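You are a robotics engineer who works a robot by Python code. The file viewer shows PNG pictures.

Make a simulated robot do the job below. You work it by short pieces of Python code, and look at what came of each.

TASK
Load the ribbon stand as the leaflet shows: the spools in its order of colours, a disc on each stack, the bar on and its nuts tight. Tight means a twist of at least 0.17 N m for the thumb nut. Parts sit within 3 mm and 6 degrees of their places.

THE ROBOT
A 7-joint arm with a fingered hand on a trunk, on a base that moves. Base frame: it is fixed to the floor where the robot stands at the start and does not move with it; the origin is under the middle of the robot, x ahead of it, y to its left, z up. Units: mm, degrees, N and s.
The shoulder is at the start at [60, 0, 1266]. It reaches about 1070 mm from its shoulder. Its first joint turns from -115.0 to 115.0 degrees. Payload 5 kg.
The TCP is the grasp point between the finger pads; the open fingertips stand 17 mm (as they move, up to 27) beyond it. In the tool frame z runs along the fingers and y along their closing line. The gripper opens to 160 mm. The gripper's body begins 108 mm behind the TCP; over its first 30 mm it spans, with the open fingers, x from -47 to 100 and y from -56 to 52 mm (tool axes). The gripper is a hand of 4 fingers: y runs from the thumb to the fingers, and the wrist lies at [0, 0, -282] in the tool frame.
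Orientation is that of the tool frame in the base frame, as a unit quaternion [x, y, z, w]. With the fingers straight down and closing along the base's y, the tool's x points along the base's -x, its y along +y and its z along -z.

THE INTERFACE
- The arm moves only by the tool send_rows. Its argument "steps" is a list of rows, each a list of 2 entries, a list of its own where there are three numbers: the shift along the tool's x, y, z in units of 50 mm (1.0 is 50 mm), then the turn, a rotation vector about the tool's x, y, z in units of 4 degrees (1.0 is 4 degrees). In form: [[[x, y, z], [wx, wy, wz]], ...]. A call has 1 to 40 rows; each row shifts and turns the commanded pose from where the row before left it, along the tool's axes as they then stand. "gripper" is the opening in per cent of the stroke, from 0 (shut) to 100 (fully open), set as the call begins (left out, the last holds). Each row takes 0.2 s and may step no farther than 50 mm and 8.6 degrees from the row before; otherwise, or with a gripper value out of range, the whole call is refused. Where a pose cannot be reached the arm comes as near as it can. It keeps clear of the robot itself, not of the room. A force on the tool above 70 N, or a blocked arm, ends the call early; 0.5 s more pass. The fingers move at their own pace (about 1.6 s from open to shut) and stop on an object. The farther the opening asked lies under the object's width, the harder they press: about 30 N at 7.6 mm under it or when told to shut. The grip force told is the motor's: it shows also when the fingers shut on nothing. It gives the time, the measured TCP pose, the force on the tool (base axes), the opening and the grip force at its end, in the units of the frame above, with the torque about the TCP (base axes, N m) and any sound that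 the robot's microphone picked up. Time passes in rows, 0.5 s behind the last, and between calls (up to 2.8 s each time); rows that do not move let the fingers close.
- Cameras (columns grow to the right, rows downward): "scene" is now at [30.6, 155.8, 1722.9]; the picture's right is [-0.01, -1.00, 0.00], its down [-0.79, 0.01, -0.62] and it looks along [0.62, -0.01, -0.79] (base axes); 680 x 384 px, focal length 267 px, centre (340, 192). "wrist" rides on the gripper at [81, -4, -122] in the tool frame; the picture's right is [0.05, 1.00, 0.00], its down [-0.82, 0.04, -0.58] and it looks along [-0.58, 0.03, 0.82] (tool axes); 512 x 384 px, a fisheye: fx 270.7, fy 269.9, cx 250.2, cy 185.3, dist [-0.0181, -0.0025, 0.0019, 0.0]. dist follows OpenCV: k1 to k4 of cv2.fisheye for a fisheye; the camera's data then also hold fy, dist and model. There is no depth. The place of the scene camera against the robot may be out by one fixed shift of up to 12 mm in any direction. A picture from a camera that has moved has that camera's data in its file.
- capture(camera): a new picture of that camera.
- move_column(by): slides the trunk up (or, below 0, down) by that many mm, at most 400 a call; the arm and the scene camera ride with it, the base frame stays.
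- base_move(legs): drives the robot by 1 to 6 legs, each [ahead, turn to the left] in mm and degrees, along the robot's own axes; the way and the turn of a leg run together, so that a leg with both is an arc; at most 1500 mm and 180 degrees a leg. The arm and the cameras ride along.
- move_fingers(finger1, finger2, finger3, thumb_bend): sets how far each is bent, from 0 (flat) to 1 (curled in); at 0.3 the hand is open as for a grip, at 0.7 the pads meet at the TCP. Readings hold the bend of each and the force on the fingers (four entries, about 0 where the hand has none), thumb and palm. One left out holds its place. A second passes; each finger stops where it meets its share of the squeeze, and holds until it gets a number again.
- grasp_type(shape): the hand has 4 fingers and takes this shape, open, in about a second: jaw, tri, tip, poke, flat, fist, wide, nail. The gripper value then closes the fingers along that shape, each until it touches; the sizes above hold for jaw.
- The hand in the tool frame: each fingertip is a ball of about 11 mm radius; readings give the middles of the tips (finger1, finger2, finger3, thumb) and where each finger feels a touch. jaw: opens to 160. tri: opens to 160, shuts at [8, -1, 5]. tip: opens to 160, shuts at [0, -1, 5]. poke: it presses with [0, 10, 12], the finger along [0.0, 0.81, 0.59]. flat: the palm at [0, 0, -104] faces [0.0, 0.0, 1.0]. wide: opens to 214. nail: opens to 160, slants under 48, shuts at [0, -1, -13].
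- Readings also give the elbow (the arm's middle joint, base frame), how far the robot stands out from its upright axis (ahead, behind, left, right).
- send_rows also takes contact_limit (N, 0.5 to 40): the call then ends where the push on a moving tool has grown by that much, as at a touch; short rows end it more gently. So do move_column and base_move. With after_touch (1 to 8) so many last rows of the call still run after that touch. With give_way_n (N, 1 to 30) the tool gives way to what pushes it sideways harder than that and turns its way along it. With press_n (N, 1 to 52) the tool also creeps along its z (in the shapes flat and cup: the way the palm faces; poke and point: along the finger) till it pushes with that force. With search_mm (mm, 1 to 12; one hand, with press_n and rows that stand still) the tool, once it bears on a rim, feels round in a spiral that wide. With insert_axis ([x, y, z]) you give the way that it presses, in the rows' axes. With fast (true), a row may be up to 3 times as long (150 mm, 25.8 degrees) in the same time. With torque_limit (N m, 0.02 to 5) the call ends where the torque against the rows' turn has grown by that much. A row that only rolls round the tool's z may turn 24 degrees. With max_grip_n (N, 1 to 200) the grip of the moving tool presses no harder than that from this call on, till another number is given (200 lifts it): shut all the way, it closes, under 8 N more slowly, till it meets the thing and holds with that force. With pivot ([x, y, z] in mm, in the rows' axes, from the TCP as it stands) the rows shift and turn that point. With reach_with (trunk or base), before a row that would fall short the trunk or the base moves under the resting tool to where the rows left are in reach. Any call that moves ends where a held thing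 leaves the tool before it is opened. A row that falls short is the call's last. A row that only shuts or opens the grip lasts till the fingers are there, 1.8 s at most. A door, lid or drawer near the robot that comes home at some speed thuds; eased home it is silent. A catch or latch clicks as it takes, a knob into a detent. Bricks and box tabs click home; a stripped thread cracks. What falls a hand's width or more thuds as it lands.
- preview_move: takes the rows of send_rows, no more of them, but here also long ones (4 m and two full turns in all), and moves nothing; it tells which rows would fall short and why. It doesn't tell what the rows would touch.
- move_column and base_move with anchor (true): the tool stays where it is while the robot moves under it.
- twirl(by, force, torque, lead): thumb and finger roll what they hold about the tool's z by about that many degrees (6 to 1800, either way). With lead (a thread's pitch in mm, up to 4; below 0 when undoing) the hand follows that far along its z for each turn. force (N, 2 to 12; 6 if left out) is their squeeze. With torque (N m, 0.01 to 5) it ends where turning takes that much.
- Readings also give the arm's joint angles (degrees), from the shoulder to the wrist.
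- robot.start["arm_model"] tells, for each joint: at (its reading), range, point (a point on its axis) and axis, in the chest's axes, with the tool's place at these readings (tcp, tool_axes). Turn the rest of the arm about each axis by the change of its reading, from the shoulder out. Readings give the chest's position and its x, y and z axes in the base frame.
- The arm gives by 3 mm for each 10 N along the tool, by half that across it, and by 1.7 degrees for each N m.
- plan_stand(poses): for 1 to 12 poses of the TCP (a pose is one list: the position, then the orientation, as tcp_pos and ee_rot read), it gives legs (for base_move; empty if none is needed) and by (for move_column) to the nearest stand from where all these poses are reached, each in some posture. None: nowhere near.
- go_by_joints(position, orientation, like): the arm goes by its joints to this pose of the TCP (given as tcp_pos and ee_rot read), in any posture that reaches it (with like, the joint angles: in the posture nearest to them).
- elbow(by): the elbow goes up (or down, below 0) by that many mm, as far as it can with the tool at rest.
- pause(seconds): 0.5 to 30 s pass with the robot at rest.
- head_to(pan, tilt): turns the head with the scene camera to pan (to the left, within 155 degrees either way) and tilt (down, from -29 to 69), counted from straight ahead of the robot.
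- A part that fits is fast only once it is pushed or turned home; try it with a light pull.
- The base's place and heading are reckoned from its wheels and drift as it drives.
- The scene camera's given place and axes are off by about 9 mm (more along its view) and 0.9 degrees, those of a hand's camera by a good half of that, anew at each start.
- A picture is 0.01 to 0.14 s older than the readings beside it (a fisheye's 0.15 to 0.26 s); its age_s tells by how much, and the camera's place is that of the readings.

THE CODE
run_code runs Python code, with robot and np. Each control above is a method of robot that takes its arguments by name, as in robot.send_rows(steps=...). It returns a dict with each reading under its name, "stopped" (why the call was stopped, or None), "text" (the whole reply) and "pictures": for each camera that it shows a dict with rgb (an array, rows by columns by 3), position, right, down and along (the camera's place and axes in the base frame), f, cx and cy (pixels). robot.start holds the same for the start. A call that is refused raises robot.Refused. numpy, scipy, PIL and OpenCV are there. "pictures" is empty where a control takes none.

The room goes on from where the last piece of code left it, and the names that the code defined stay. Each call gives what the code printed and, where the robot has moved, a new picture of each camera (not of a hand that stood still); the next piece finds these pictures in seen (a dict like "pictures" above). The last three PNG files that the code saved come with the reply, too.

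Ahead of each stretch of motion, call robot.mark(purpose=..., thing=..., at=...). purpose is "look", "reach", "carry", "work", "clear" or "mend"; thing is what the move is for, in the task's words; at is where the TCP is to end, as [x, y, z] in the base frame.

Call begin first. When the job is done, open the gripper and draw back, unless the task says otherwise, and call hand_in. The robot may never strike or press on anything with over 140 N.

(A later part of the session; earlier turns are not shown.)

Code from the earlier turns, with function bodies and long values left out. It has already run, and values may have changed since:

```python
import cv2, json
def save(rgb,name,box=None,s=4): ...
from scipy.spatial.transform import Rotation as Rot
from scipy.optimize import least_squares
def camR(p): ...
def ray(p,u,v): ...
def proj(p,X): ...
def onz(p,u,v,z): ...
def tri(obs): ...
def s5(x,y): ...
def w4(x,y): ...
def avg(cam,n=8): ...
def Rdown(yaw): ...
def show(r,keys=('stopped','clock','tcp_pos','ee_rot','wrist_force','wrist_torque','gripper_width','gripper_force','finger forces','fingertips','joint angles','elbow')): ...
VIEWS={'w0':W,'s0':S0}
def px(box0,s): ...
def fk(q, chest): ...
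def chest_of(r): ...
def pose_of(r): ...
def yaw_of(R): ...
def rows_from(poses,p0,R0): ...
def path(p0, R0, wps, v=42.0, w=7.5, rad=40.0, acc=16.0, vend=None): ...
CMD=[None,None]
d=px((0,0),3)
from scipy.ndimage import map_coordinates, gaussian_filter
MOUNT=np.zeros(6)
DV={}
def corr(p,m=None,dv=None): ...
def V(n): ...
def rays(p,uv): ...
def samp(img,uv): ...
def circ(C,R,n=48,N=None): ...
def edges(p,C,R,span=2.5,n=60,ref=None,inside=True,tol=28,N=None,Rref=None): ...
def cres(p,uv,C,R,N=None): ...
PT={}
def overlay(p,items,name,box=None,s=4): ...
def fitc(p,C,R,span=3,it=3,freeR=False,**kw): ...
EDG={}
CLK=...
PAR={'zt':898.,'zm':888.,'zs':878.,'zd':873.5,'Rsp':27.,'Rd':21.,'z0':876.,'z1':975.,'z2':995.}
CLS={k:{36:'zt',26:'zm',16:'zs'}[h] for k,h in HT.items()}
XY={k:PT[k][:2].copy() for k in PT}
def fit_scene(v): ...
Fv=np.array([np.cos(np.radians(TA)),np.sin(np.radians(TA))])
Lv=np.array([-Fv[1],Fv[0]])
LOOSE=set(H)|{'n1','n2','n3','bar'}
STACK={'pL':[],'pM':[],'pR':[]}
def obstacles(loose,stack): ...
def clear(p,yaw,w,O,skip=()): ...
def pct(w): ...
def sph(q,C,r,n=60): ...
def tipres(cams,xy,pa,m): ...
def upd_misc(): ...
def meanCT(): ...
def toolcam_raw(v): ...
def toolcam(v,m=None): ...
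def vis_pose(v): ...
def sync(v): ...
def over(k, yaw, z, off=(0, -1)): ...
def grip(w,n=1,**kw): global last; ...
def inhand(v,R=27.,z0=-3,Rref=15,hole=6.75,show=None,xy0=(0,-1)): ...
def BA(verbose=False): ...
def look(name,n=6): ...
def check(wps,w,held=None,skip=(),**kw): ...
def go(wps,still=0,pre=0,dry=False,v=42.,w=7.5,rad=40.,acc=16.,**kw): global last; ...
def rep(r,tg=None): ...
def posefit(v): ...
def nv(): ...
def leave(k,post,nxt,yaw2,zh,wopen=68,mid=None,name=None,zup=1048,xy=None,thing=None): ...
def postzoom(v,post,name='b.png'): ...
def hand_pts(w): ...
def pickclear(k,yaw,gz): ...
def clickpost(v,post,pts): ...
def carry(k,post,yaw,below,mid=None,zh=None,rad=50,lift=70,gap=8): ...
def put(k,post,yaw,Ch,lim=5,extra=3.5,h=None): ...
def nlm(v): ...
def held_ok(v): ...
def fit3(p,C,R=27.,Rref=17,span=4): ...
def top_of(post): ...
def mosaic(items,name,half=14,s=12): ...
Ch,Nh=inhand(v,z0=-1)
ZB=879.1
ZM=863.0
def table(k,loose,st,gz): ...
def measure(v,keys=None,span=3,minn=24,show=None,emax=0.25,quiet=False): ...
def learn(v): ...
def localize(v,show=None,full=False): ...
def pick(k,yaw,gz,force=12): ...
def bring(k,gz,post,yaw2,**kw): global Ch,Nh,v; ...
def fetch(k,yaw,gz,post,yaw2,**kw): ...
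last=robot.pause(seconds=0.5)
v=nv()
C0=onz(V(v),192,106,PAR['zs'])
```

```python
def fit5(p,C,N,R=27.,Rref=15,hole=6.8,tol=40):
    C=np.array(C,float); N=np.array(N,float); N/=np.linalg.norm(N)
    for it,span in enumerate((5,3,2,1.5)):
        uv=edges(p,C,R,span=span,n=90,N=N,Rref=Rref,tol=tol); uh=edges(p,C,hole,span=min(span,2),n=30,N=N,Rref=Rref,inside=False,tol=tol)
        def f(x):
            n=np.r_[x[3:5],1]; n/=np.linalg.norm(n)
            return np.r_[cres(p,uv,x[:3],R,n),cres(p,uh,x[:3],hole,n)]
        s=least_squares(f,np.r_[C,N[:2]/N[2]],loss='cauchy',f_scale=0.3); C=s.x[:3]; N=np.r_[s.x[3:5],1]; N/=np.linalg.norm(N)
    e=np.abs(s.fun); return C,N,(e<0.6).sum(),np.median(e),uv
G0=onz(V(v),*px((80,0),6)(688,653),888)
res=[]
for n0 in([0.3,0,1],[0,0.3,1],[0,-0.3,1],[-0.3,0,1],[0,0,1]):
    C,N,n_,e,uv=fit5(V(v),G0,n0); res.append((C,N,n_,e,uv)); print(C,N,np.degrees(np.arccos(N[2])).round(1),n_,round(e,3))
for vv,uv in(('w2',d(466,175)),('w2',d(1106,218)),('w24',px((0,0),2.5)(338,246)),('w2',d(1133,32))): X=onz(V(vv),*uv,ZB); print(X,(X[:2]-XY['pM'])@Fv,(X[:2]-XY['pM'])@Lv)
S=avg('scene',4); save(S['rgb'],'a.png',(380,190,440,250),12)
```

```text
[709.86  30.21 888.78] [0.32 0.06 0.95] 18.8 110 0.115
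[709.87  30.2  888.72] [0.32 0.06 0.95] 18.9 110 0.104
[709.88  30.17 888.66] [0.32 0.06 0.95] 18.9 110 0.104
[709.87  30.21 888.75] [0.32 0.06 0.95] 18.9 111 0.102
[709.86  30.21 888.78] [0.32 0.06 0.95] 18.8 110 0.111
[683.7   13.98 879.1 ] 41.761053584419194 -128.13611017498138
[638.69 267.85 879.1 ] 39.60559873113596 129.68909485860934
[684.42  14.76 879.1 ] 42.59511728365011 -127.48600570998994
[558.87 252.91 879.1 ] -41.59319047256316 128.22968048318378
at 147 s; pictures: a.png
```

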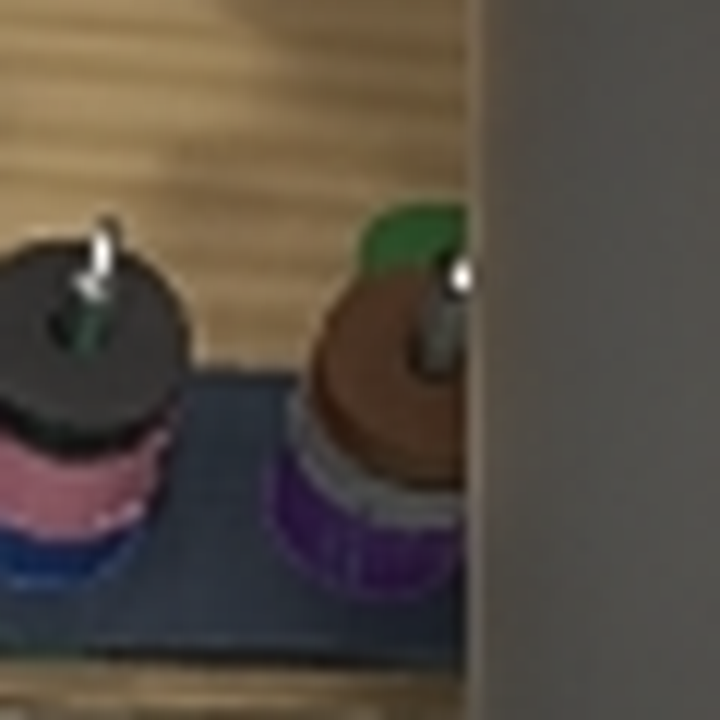

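```python
GC,GN=res[1][0],res[1][1]
def hand_pts2(w,uy,uz):
    out=[]
    chains=[[(0,46,-104,15),(0,max(66,w/2+36),-54,14),(0,w/2+25,-13,13),(0,w/2+10,6.3,11)],
            [(0,-44,-104,17),(0,-75,-54,16),(0,-w/2-23,-15,14),(0,-w/2-12.5,4,11)]]+[[(x,46,-104,15),(x,89,-63,14),(x,uy-4,uz-22,13),(x,uy,uz,11)] for x in(30,-30)]
    for ch in chains:
        for a_,b_ in zip(ch[:-1],ch[1:]):
            for t in np.linspace(0,1,7): out.append(np.array(a_)*(1-t)+np.array(b_)*t)
    for x in (-40,-20,0,20,40,65,90):
        for y in (-46,-20,0,20,42): out.append([x,y,-114 if x<50 else -118,10])
    return np.array(out,float)
def clearR(p,R,hp,O,skip=(),mat=True):
    X=R.apply(hp[:,:3])+p; out={}
    for k,c,r,z in O:
        if k in skip: continue
        dr=np.linalg.norm(X[:,:2]-c,axis=1)-r; dz=X[:,2]-z
        dd=np.where((dr<0)&(dz<0),np.maximum(dr,dz),np.hypot(np.clip(dr,0,None),np.clip(dz,0,None)))-hp[:,3]
        out[k]=min(out.get(k,99),dd.min())
    f=(X[:,:2]-XY['pM'])@Fv; l=(X[:,:2]-XY['pM'])@Lv
    out['base']=(np.linalg.norm(np.clip(np.c_[np.abs(f)-42,np.abs(l)-129,X[:,2]-ZB],0,None),axis=1)-hp[:,3]).min()
    if mat: out['mat']=(X[:,2]-ZM-hp[:,3]).min()
    dl=((903+0.5*(X[:,2]-858))-X[:,:2]@Fv)*0.894-hp[:,3]; l=X[:,:2]@Lv; m=(l>-240)&(l<205)
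    if m.any(): out['leaf']=dl[m].min()
    k=min(out,key=out.get); return round(float(out[k]),1),k
O=obstacles(LOOSE,STACK); HO=hand_pts2(64,122,-11); HC=hand_pts2(50,104,0)
cands=[]
for yaw in range(-70,60,5):
    y=np.array([-np.sin(np.radians(yaw)),np.cos(np.radians(yaw)),0]); y[2]=-(y[:2]@GN[:2])/GN[2]; y/=np.linalg.norm(y)
    for psi in range(-24,25,3):
        z=-GN; x=np.cross(y,z); R=Rot.from_matrix(np.c_[x,y,z])*Rot.from_euler('y',psi,degrees=True)
        for dep in(7,9):
            p=GC-GN*dep-R.apply([0,-1,5.2])
            c=min(clearR(p,R,HO,O),clearR(p,R,HC,O),clearR(p-R.apply([0,0,20]),R,HO,O))
            cands.append((c,yaw,psi,dep,np.degrees(R.apply([0,0,-1])[:2]).round(0),p,R))
cands.sort(key=lambda c:-c[0][0])
for c in cands[:25]: print(c[:5])
```

```text
((3.5, 'pMs'), 10, -3, 7, array([15.,  3.]))
((3.0, 'mat'), 10, 0, 7, array([18.,  3.]))
((2.8, 'pMs'), 10, -6, 7, array([13.,  2.]))
((2.7, 'mat'), 10, -3, 9, array([15.,  3.]))
((2.0, 'base'), 5, -6, 7, array([12.,  3.]))
((2.0, 'base'), 10, -9, 7, array([10.,  2.]))
((1.6, 'base'), 10, -6, 9, array([13.,  2.]))
((1.5, 'mat'), 5, -3, 7, array([15.,  3.]))
((1.5, 'mat'), 10, 3, 7, array([21.,  4.]))
((1.2, 'pR'), 0, -9, 7, array([10.,  3.]))
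((1.1, 'mat'), 10, 0, 9, array([18.,  3.]))
((0.5, 'base'), 10, -12, 7, array([7., 1.]))
((0.4, 'base'), 5, -9, 7, array([10.,  3.]))
((0.2, 'mat'), 0, -6, 7, array([12.,  3.]))
((0.1, 'base'), 10, -9, 9, array([10.,  2.]))
((0.1, 'mat'), 15, 12, 7, array([29.,  6.]))
((0.0, 'base'), 5, -6, 9, array([12.,  3.]))
((-0.0, 'mat'), 5, 0, 7, array([18.,  3.]))
((-0.1, 'mat'), 10, 6, 7, array([24.,  4.]))
((-0.4, 'mat'), 5, -3, 9, array([15.,  3.]))
((-0.4, 'mat'), 10, 3, 9, array([21.,  4.]))
((-0.6, 'pR'), 0, -9, 9, array([10.,  3.]))
((-0.8, 'pMs'), 15, 9, 7, array([26.,  6.]))
((-1.1, 'mat'), -5, -9, 7, array([10.,  4.]))
((-1.1, 'base'), 10, -15, 7, array([4., 1.]))
at 147 s; pictures: none, as the robot has not moved
```

```python
def checkR(wps,hp,skip=(),mat=True,**kw):
    O=obstacles(LOOSE,STACK); best=((99,''),)
    for p,R in path(CMD[0],CMD[1],wps,v=6,w=1.1,acc=6,rad=kw.get('rad',40)):
        c=clearR(p,R,hp,O,skip,mat)
        if c<best[0]: best=(c,p)
    print('path clearance',best); return best[0][0]
def ggrasp(GC,GN,yaw=10,psi=-2.5,dep=7.5):
    y=np.array([-np.sin(np.radians(yaw)),np.cos(np.radians(yaw)),0]); y[2]=-(y[:2]@GN[:2])/GN[2]; y/=np.linalg.norm(y)
    R=Rot.from_matrix(np.c_[np.cross(y,-GN),y,-GN])*Rot.from_euler('y',psi,degrees=True)
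    return GC-GN*dep-R.apply([0,-1,5.2]),R
CMD[0],CMD[1]=vis_pose(v)
pg,Rg=ggrasp(GC,GN); pre=pg-Rg.apply([0,0,35])
wps=[(pg-Rg.apply([0,0,85]),Rg),(pre,Rg)]
print(pg,pre); go(wps,dry=True,rad=25)
if checkR(wps,HO,rad=25)>5:
    robot.mark(purpose='mend',thing='green spool',at=pg.tolist())
    go(wps,still=2,rad=25,gripper=pct(65))
    v=nv(); look(v,8); localize(v,show='a.png'); sync(v); print(last['fingertips'])
    C,N,n_,e,uv=fit5(V(v),GC,GN); print(C,N,n_,e)
```

```text
[708.75  31.01 886.61] [718.46  32.81 920.19]
12 every row is in reach
fingertips at the last pose, as now bent (base frame): [[672.0, 151.0, 943.0], [714.0, 41.0, 914.0], [729.0, 160.0, 926.0], [719.0, 22.0, 916.0]]
path clearance ((15.0, 'pMs'), array([718.46,  32.81, 920.19]))
t149.8 stop=None tcp=[717.8  33.3 921.1] yaw=10.0 tilt=[-16.01  -3.1 ] F=[0.09, 0.37, -0.26] T=[-0.01, -0.04, 0.03] w=64.5 ff=[0.0, 0.0, 0.0, 0.0, 0.0, 0.0] q=[-8.4, 37.1, -23.8, 105.2, -5.6, 67.2, -128.0] elb=[512.2, 110.7, 1457.4] err=[-0.66  0.49  0.91]
d3[0. 0.]60 d1[-0. -0.]56 
w27 DV [-0.59 -0.48  0.07 -0.02 -0.02 -0.01]
vis [717.14  32.91 920.72] yaw 10.01 tilt [-16.01  -3.2 ] vis-read [-0.66 -0.39 -0.38] vis-cmd [-1.32  0.1   0.53]
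[[29.6, 123.8, -14.8], [0.2, 42.7, 6.8], [-30.1, 124.0, -14.1], [0.0, -44.7, 3.8]]
[709.86  29.95 888.25] [0.31 0.06 0.95] 91 0.1914683551749967
at 150 s; pictures: scene, wrist, a.png
```

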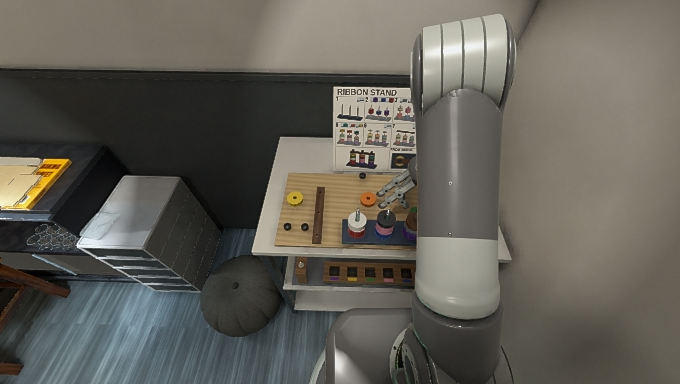

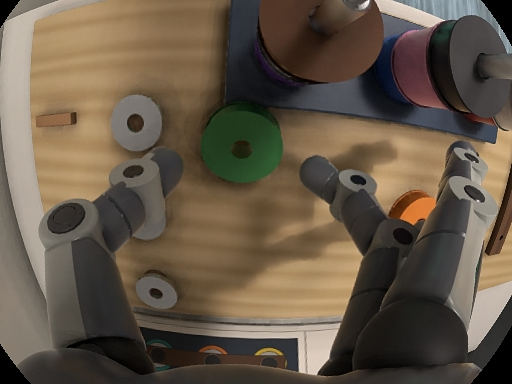

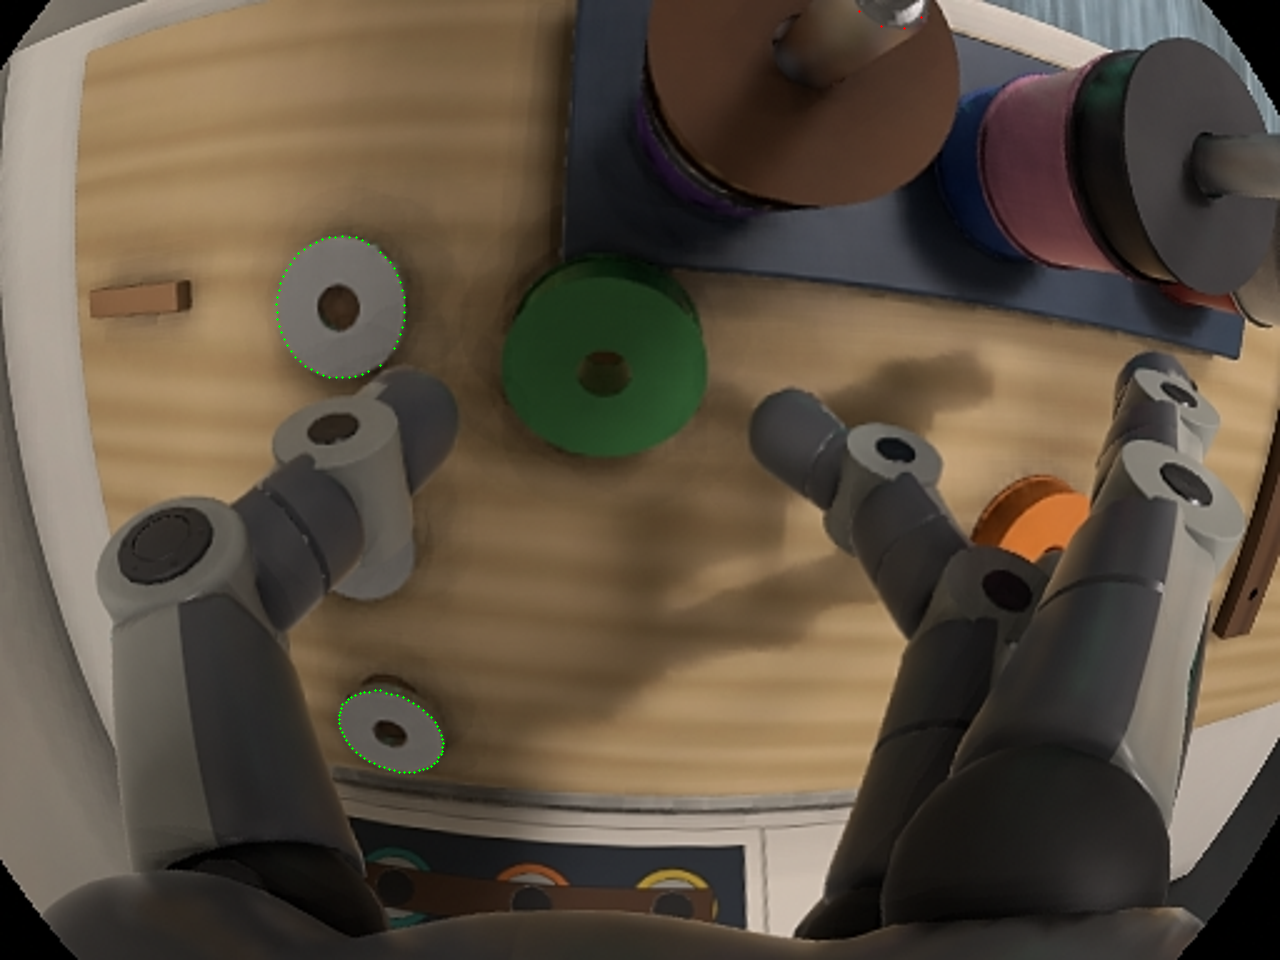

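```python
GC=(GC+C)/2; GN=(GN+N)/2; GN/=np.linalg.norm(GN)
pg,Rg=ggrasp(GC,GN,psi=-2.2)
go([(pg,Rg)],v=5,acc=5,contact_limit=4)
if not last['stopped']:
    grip(0,max_grip_n=12); print(last.get('touch'))
    v=nv(); look(v); Ch,Nh=inhand(v,z0=-2,show='b.png')
```

```text
t151.7 stop=None tcp=[709.4  30.1 886.2] yaw=10.0 tilt=[-16.01  -3.1 ] F=[0.2, 0.3, 0.1] T=[-0.02, -0.02, 0.0] w=64.5 ff=[0.1, 0.0, 0.1, 0.1, 0.0, 0.0] q=[-7.3, 39.9, -22.4, 106.9, -2.8, 61.7, -127.0] elb=[526.7, 113.1, 1443.4] err=[ 0.62 -0.8  -0.16]
t153.2 stop=None tcp=[709.6  30.  886.4] yaw=10.0 tilt=[-15.8   -2.97] F=[0.0, 0.0, -0.05] T=[-0.02, 0.0, -0.01] w=48.2 ff=[0.0, 11.0, 0.0, 0.0, 10.9, 0.0] q=[-7.3, 39.9, -22.4, 107.0, -2.8, 61.7, -127.0] elb=[526.7, 113.1, 1443.4]
[[29.3, 112.1, -5.5], [0.5, 33.8, 6.1], [-29.8, 112.1, -5.6], [0.6, -36.9, 4.4]] ['chest axes: [[0.9784, 0.2066, -0.0001], [-0.2066, 0.9784, 0.0], [0.0001, 0.0001, 1.0]]', 'head pan, tilt: [-0.5, 51.9]']
[None, [-0.3, 26.7, 5.5], None, [0.9, -26.9, 3.6]]
in hand [-0.37 -1.08 -3.8 ] tilt [1.8  0.24] n 54 med 0.21 hole 6.82
at 153 s; pictures: scene, wrist, b.png
```

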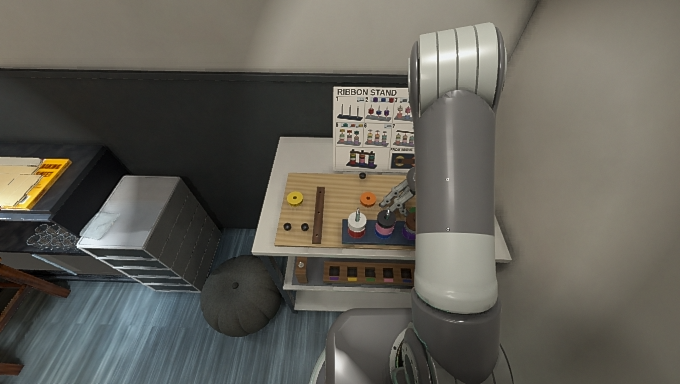

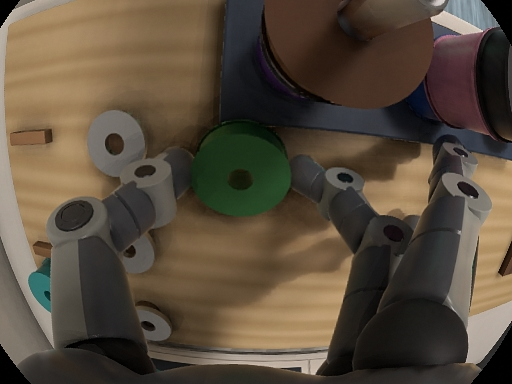

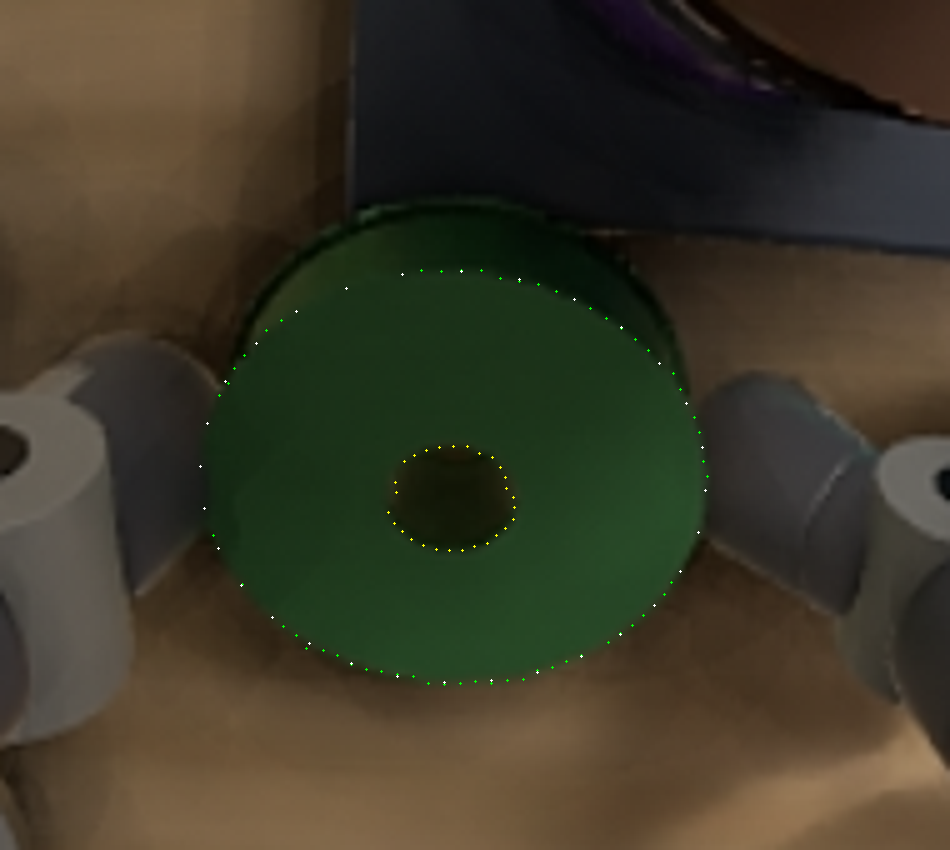

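```python
robot.mark(purpose='carry',thing='green spool',at=[*XY['pL'],957])
below=18+Ch[2]; ze=PAR['z2']+below+8; tgt=over('pL',-40,ze,Ch[:2])
wps=[(pg-Rg.apply([0,0,80]),Rg),(np.array([715,70,ze+28]),Rot.from_euler('y',4,degrees=True)*Rdown(-5)),(np.r_[tgt[:2],ze+28],Rdown(-40)),(tgt,Rdown(-40))]
if checkR(wps,HC)>1:
    go(wps,still=1,v=35,acc=10)
    if not last['stopped']:
        v=nv(); look(v); Ch,Nh=inhand(v,z0=-3); localize(v,show='c.png'); sync(v)
```

```text
path clearance ((4.6, 'pMs'), array([709.94,  31.11, 890.37]))
t157.0 stop=None tcp=[ 608.2  218.4 1027.9] yaw=-39.9 tilt=[0.01 0.36] F=[0.0, -0.2, 0.5] T=[0.01, 0.0, 0.01] w=48.2 ff=[0.0, 11.1, 0.0, 0.0, 11.0, 0.0] q=[-39.1, 6.4, -24.4, 127.5, -10.3, 54.3, -40.5] elb=[323.5, 86.0, 1548.1] err=[ 1.19  0.23 -1.07]
in hand [-0.32 -0.88 -4.18] tilt [ 2.44 -0.11] n 58 med 0.14 hole 6.92
teal[-0.  0.]58 yellow[-0. -0.]60 
w29 DV [ 0.01  0.07  0.19  0.09 -0.   -0.12]
vis [ 607.57  218.99 1028.95] yaw -39.92 tilt [-0.01  0.38] vis-read [-0.63  0.59  1.05] vis-cmd [ 0.57  0.81 -0.02]
at 157 s; pictures: scene, wrist, c.png
```

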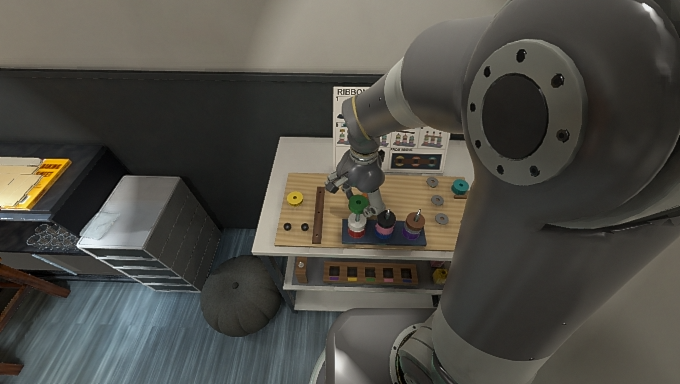

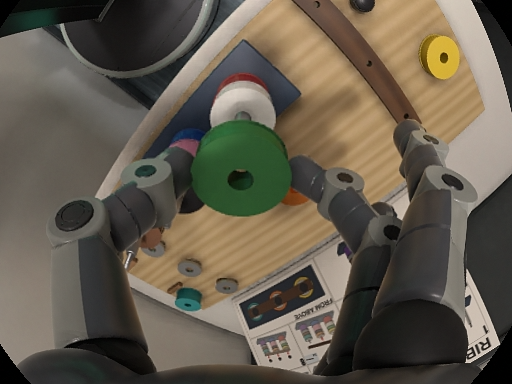

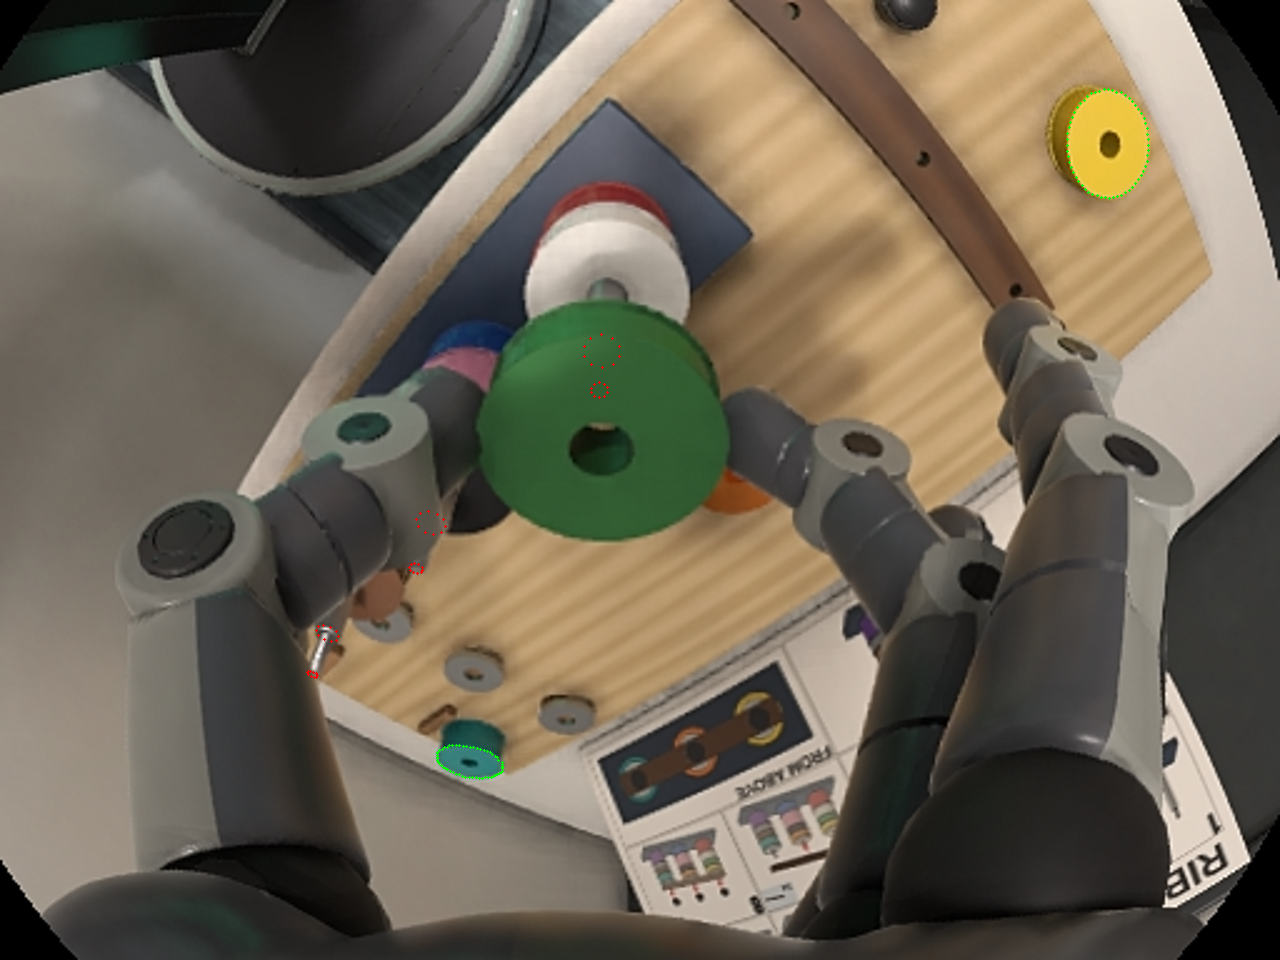

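```python
for vv in('w21',v):
    C1,R_,uv,e=fitc(V(vv),np.r_[XY['pL'],ZB+64],27,span=3,Rref=21); print(vv,C1[:2]-XY['pL'],len(uv),e)
Cm=Ch+Nh*10; Cm[2]=Ch[2]
if np.linalg.norm(C1[:2]-XY['pL'])<1.8 and put('green','pL',-40,Cm): leave('green','pL','yellow',-40,930)
```

```text
w21 [ 0.69 -0.03] 56 0.09130019504164304
w29 [-0.1   0.57] 11 0.2256465648669563
correction [-0.32 -1.26]
t161.0 stop=stopped in row 17: the force on the tool changed by as much  tcp=[606.9 216.8 956.2] yaw=-39.9 tilt=[ 0.07 -0.15] F=[-0.4, -0.2, 2.9] T=[-0.05, -0.03, 0.02] w=47.8 ff=[0.1, 12.5, 0.1, 0.1, 12.4, 0.1] q=[-38.8, 15.2, -24.8, 130.6, -0.2, 41.6, -42.7] elb=[360.6, 128.5, 1532.4] err=[-0.35 -0.93  2.78]
seat expected 956.9 reached 957.3 stopped True
path clearance (np.float64(23.0), 'pL', array([ 623.77,  263.5 , 1043.44]))
t162.4 stop=None tcp=[606.9 216.8 955.8] yaw=-39.9 tilt=[ 0.07 -0.15] F=[-0.16, 0.22, 0.92] T=[0.01, -0.06, 0.03] w=67.7 ff=[0.0, 0.1, 0.0, 0.0, 0.0, 0.0] q=[-38.7, 15.3, -24.8, 130.6, -0.1, 41.6, -42.8] elb=[359.5, 130.8, 1534.9]
[[30.0, 122.9, -12.9], [0.1, 45.0, 6.9], [-28.8, 123.0, -12.6], [0.0, -45.7, 3.5]] ['chest axes: [[0.9784, 0.2066, 0.0], [-0.2066, 0.9784, -0.0001], [0.0, 0.0001, 1.0]]', 'head pan, tilt: [-0.5, 51.9]']
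t165.4 stop=None tcp=[689.6 444.6 929.5] yaw=-39.9 tilt=[ 0.07 -0.15] F=[0.3, 0.2, 0.0] T=[0.03, 0.0, 0.0] w=67.6 ff=[0.1, 0.0, 0.1, 0.1, 0.1, 0.1] q=[-44.0, 40.4, -16.8, 92.8, -1.1, 57.1, -31.7] elb=[423.0, 259.1, 1440.5] err=[ 0.24 -0.73 -0.5 ]
yellow[-0.  0.]54 
w30 DV [-0.46 -0.22  0.06 -0.03  0.02 -0.01]
vis [689.25 443.99 929.54] yaw -39.94 tilt [ 0.02 -0.19] vis-read [-0.35 -0.61  0.04] vis-cmd [-0.11 -1.33 -0.46]
at 165 s; pictures: scene, wrist, a.png
```

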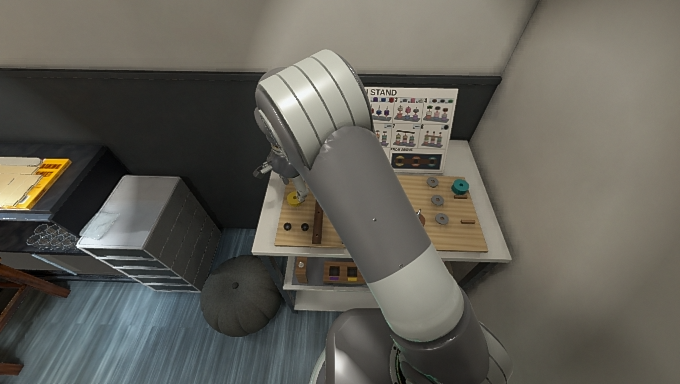

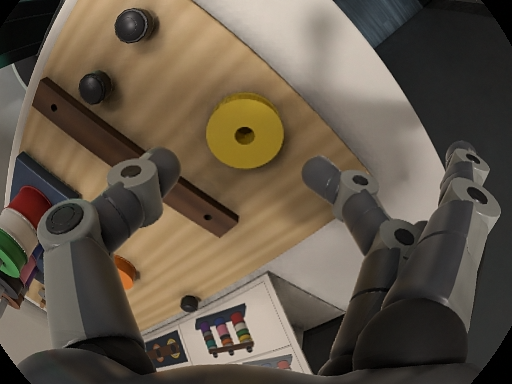

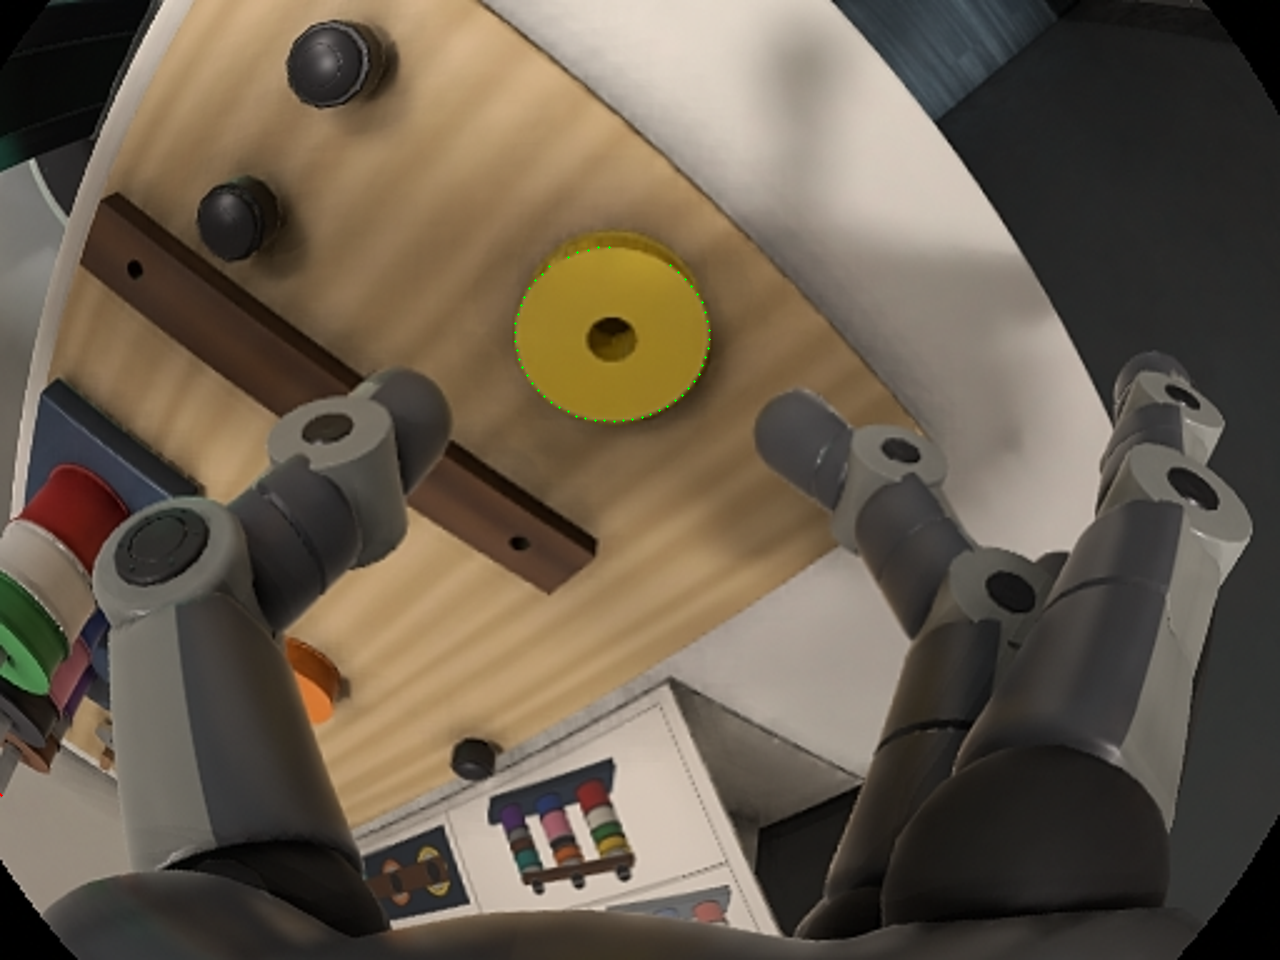

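```python
def T2(f,l,z): return np.r_[XY['pM']+f*Fv+l*Lv,z]
UP=np.array([0,0,1.]); LN=np.r_[-Fv*0.894,0.447]
FEAT=[(T2(f,l,ZB),UP) for f in(-42,42) for l in(-128.5,128.5)]
FEAT+=[(np.r_[PT[k][:2],873],UP) for k in('b0','b1','b2')]
BARF=[4,5,6]
for vv,uv,z in [('w29',(1212,271),863),('w24',(553,748),863),('w26',(156,414),863),('w13',(512,150),870),('w14',(566,668),870),('w29',(905,10),880),('w26',(1024,217),880)]:
    FEAT.append((onz(V(vv),*px((0,0),2.5)(*uv),z),UP))
for l in range(-210,190,45):
    for z in(885,925,965): FEAT.append((np.r_[Fv*(903+0.5*(z-858))+Lv*l,z],LN))
REFS=[x for x in VIEWS if x[0]=='w' and nlm(x)>=4]; print(REFS)
GRAY={}
def gray(v):
    if v not in GRAY: GRAY[v]=gaussian_filter(VIEWS[v]['rgb'].astype(np.float32),(0.7,0.7,0))
    return GRAY[v]
FOBS={}; DEAD=set()
def match(v,hw=7,sr=4):
    c=V(v); img=gray(v); gy,gx=np.mgrid[-hw:hw+1,-hw:hw+1]; out={}
    RC={r_:V(r_) for r_ in REFS if r_!=v}
    for i,(X,N) in enumerate(FEAT):
        if i in DEAD: continue
        u=proj(c,X)[0]; u0=np.round(u).astype(int)
        if not(hw+sr<u0[0]<511-hw-sr and hw+sr<u0[1]<350): continue
        dd=rays(c,np.c_[u[0]+gx.ravel(),u[1]+gy.ravel()]); Xp=c['position']+dd*(((X-c['position'])@N)/(dd@N))[:,None]
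        vd=(c['position']-X)/np.linalg.norm(c['position']-X)
        rs=sorted(RC,key=lambda r_:np.linalg.norm(RC[r_]['position']-c['position']))[:5]; got=[]
        for r_ in rs:
            rd=RC[r_]['position']-X; 
            if np.degrees(np.arccos(np.clip(vd@rd/np.linalg.norm(rd),-1,1)))>14: continue
            ur=proj(RC[r_],Xp)
            if ur.min()<1 or ur[:,0].max()>510 or ur[:,1].max()>360: continue
            T=samp(gray(r_),ur.reshape(2*hw+1,2*hw+1,2)).astype(np.float32)
            g=T.mean(2); a_,b_=np.gradient(g); ev=np.linalg.eigvalsh([[(a_*a_).mean(),(a_*b_).mean()],[(a_*b_).mean(),(b_*b_).mean()]])
            if ev[0]<4 or ev[0]<0.1*ev[1]: continue
            m=cv2.matchTemplate(img[u0[1]-hw-sr:u0[1]+hw+sr+1,u0[0]-hw-sr:u0[0]+hw+sr+1],T,cv2.TM_CCOEFF_NORMED); j=np.unravel_index(m.argmax(),m.shape)
            if m.max()<0.9 or min(j)==0 or max(j)==2*sr: continue
            Tn=(T-T.mean((0,1))); Tn/=np.linalg.norm(Tn)
            def f(x):
                I=samp(img,np.stack([x[0]+gx,x[1]+gy],-1)); I=I-I.mean((0,1)); return (I/np.linalg.norm(I)-Tn).ravel()
            s=least_squares(f,u0+np.array([j[1]-sr,j[0]-sr])+0.01,diff_step=1e-4,max_nfev=8)
            if 1-s.cost>0.96: got.append(s.x)
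            if len(got)==2: break
        if got: out[i]=np.mean(got,0)
    FOBS[v]=out; return out
def posefit(v,pt=1.0):
    ks=[k for k in EDG if k[0]==v]; cs=[k for k in CLK if k[0]==v]; fo=FOBS.get(v,{})
    def f(dv):
        c=corr(VIEWS[v],MOUNT,dv)
        return np.concatenate([dv[:3]/pt,dv[3:]/0.15]+[cres(c,EDG[k],np.r_[XY[k[1]],PAR[CLS[k[1]]]],PAR['R'+k[2]])/0.45 for k in ks]+[(proj(c,np.r_[XY[k[1]],PAR['z%s'%k[2]]])[0]-CLK[k])/0.35 for k in cs]+[(proj(c,FEAT[i][0])[0]-u)/(0.15 if FEAT[i][1] is UP else 0.25) for i,u in fo.items()])
    s=least_squares(f,DV.get(v,np.zeros(6)),loss='cauchy' if fo else 'soft_l1',f_scale=2.); DV[v]=s.x; return s
def localize(v,show=None,full=False):
    measure(v,span=5,quiet=True); posefit(v); match(v); posefit(v); measure(v,span=2,quiet=True); s=posefit(v)
    measure(v,span=2,show=show); learn(v); sd=np.sqrt(np.diag(np.linalg.inv(s.jac.T@s.jac)))
    c=V(v); print(v,'DV',DV[v],'sd',sd[:3],'feats',{i:tuple(np.round(proj(c,FEAT[i][0])[0]-u,1).tolist()) for i,u in FOBS[v].items() if i<14},len(FOBS[v]))
def nlm(v): return sum(1 for k in EDG if k[0]==v)+len(FOBS.get(v,{}))//2
for vv in('w29','w21','w30'):
    d0=DV[vv].copy(); o=match(vv); c=V(vv); print(vv,{i:tuple(np.round(proj(c,FEAT[i][0])[0]-u,1).tolist()) for i,u in o.items()}); posefit(vv); print(d0,DV[vv])
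```

```text
['w1', 'w2', 'w3', 'w4', 'w5', 'w7', 'w8', 'w9', 'w10', 'w11', 'w13', 'w14', 'w15', 'w16', 'w17', 'w18', 'w19', 'w21', 'w22', 'w23', 'w24']
w29 {1: (-0.3, 0.3), 3: (-0.1, 0.2), 5: (0.2, -0.1), 8: (0.4, -0.1), 11: (-0.1, 0.2), 15: (0.1, 0.6), 19: (-0.0, 0.3), 22: (-0.0, 0.3), 23: (0.0, 0.2), 25: (-0.0, 0.3), 26: (0.0, 0.1), 27: (0.0, 0.2), 28: (0.1, 0.4)}
[ 0.01  0.07  0.19  0.09 -0.   -0.12] [-0.24 -0.44  0.29  0.14 -0.05 -0.08]
w21 {3: (0.0, -0.1), 4: (0.2, -0.1), 10: (-0.1, -0.0), 11: (0.2, -0.1), 15: (0.0, -0.2), 19: (0.6, -0.2), 23: (0.5, -0.2), 40: (0.2, 0.0)}
[-0.04 -0.11  1.41  0.04 -0.1   0.03] [ 0.05 -0.34  1.82  0.08 -0.05  0.06]
w30 {20: (-0.4, 0.4), 23: (-0.3, 0.4), 35: (1.1, 0.4), 38: (0.9, 0.4), 39: (1.5, 0.7)}
[-0.46 -0.22  0.06 -0.03  0.02 -0.01] [-0.79  0.02  0.04 -0.09 -0.08 -0.  ]
at 165 s; pictures: none, as the robot has not moved
```

```python
DV['w21']=np.array([-0.04,-0.11,1.41,0.04,-0.1,0.03]); REFS.append('w29')
def bring(k,gz,post,yaw2,**kw):
    global Ch,Nh,v
    below=gz-ZM
    robot.mark(purpose='carry',thing=k+' spool',at=[*XY[post],top_of(post)+below])
    wps,c=carry(k,post,yaw2,below,**kw)
    if c<1.5: return False
    go(wps,still=1,rad=kw.get('rad',50),v=36,acc=10)
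    if last['stopped']: return False
    v=nv(); look(v); Ch,Nh=inhand(v,z0=gz-PAR[CLS[k]]); localize(v,show='c.png'); sync(v); return True
if fetch('yellow',-40,882,'pL',-40,lift=100) and held_ok(v):
    if put('yellow','pL',-40,Ch): leave('yellow','pL','orange',-25,930)
```

```text
pick clearance [(np.float64(29.71345555114447), 'bar'), (np.float64(34.741787936102405), 'bar')]
t166.7 stop=None tcp=[690.5 444.9 882.6] yaw=-39.9 tilt=[ 0.03 -0.25] F=[-1.0, -0.4, -0.5] T=[0.02, -0.01, -0.04] w=67.6 ff=[0.1, 0.0, 0.1, 0.1, 0.0, 0.0] q=[-43.6, 45.0, -16.3, 92.9, 2.5, 51.8, -31.5] elb=[437.9, 272.6, 1417.6] err=[ 1.14 -0.43  0.6 ]
t168.0 stop=None tcp=[690.4 444.9 883. ] yaw=-39.9 tilt=[ 0.07 -0.15] F=[-0.08, -0.06, -0.2] T=[-0.03, 0.03, 0.0] w=49.4 ff=[0.0, 8.4, 0.0, 0.1, 8.3, 0.0] q=[-43.6, 44.9, -16.2, 93.0, 2.5, 51.7, -31.5] elb=[439.5, 274.6, 1416.6]
[[30.1, 117.3, -7.6], [-0.5, 33.3, 6.4], [-29.5, 116.6, -8.2], [-0.1, -36.2, 4.5]] ['chest axes: [[0.9784, 0.2066, -0.0001], [-0.2066, 0.9784, -0.0002], [0.0001, 0.0002, 1.0]]', 'head pan, tilt: [-0.5, 51.9]']
path clearance (np.float64(8.0), 'held-pL', array([ 607.28,  217.45, 1033.77]))
t171.6 stop=None tcp=[ 606.   217.6 1033.3] yaw=-39.9 tilt=[0. 0.] F=[0.1, -0.4, -0.8] T=[0.02, 0.01, 0.0] w=49.0 ff=[0.0, 10.9, 0.0, 0.0, 10.8, 0.0] q=[-40.6, 5.8, -25.6, 127.2, -11.6, 55.6, -40.0] elb=[319.8, 83.0, 1553.7] err=[-1.28  0.15 -0.47]
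in hand [ 0.32 -1.09 -0.14] tilt [-0.02 -0.  ] n 48 med 0.13 hole 6.89
d1[-0.5  0.2]34 teal[0.1 0.1]58 
w31 DV [-0.   -0.61  2.03  0.02  0.01  0.  ] sd [0.27 0.23 0.34] feats {1: (0.1, 0.1), 3: (-0.1, 0.1), 4: (0.3, -0.1), 5: (-0.1, -0.1), 7: (0.1, 0.0), 8: (0.0, 0.0), 11: (0.0, 0.0)} 14
vis [ 606.25  217.22 1035.08] yaw -39.86 tilt [ 0.07 -0.08] vis-read [ 0.25 -0.38  1.78] vis-cmd [-1.03 -0.24  1.31]
correction [1.3  0.52]
t174.8 stop=stopped in row 13: the force on the tool changed by as much  tcp=[608.1 217.5 978.2] yaw=-39.9 tilt=[ 0.07 -0.15] F=[-0.6, -0.9, 2.3] T=[-0.01, 0.01, 0.01] w=49.6 ff=[0.0, 11.9, 0.0, 0.0, 12.2, 0.1] q=[-38.4, 12.5, -24.1, 129.5, -4.1, 45.7, -41.3] elb=[349.4, 116.4, 1541.9] err=[ 0.55 -0.24  2.74]
seat expected 979.0 reached 980.0 stopped True
path clearance (np.float64(28.6), 'pL', array([ 607.55,  217.74, 1009.24]))
t176.3 stop=None tcp=[608.4 217.8 977.4] yaw=-39.9 tilt=[ 0.07 -0.15] F=[0.02, 0.0, 0.5] T=[-0.03, 0.0, 0.02] w=67.8 ff=[0.0, 0.0, 0.1, 0.1, 0.0, 0.0] q=[-38.3, 12.4, -24.2, 129.6, -4.1, 45.6, -41.4] elb=[349.4, 116.4, 1541.9]
[[30.6, 124.2, -13.6], [0.1, 43.7, 6.3], [-30.2, 122.1, -12.8], [-0.3, -46.0, 3.9]] ['chest axes: [[0.9784, 0.2066, -0.0001], [-0.2066, 0.9784, -0.0001], [0.0, 0.0001, 1.0]]', 'head pan, tilt: [-0.5, 51.9]']
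t178.7 stop=None tcp=[739.5 199.  926. ] yaw=-25.3 tilt=[-0.14 -0.09] F=[-0.3, -0.5, 1.1] T=[0.06, -0.02, -0.01] w=67.8 ff=[0.0, 0.1, 0.0, 0.0, 0.1, 0.0] q=[-23.9, 31.1, -20.5, 110.7, 3.5, 47.7, -71.3] elb=[456.5, 159.8, 1482.4] err=[ 1.23  0.43 -4.  ]
d3[0.3 0.2]35 d1[-0.2  0. ]55 orange[-0.  0.]47 
w32 DV [ 0.29 -0.69  2.8  -0.02  0.17  0.13] sd [0.19 0.18 0.34] feats {2: (-0.2, -0.4), 10: (-0.3, -0.1)} 6
vis [739.4  198.37 929.71] yaw -25.30 tilt [-0.2  -0.09] vis-read [-0.1  -0.63  3.71] vis-cmd [ 1.13 -0.2  -0.29]
at 179 s; pictures: scene, wrist, c.png, a.png
```

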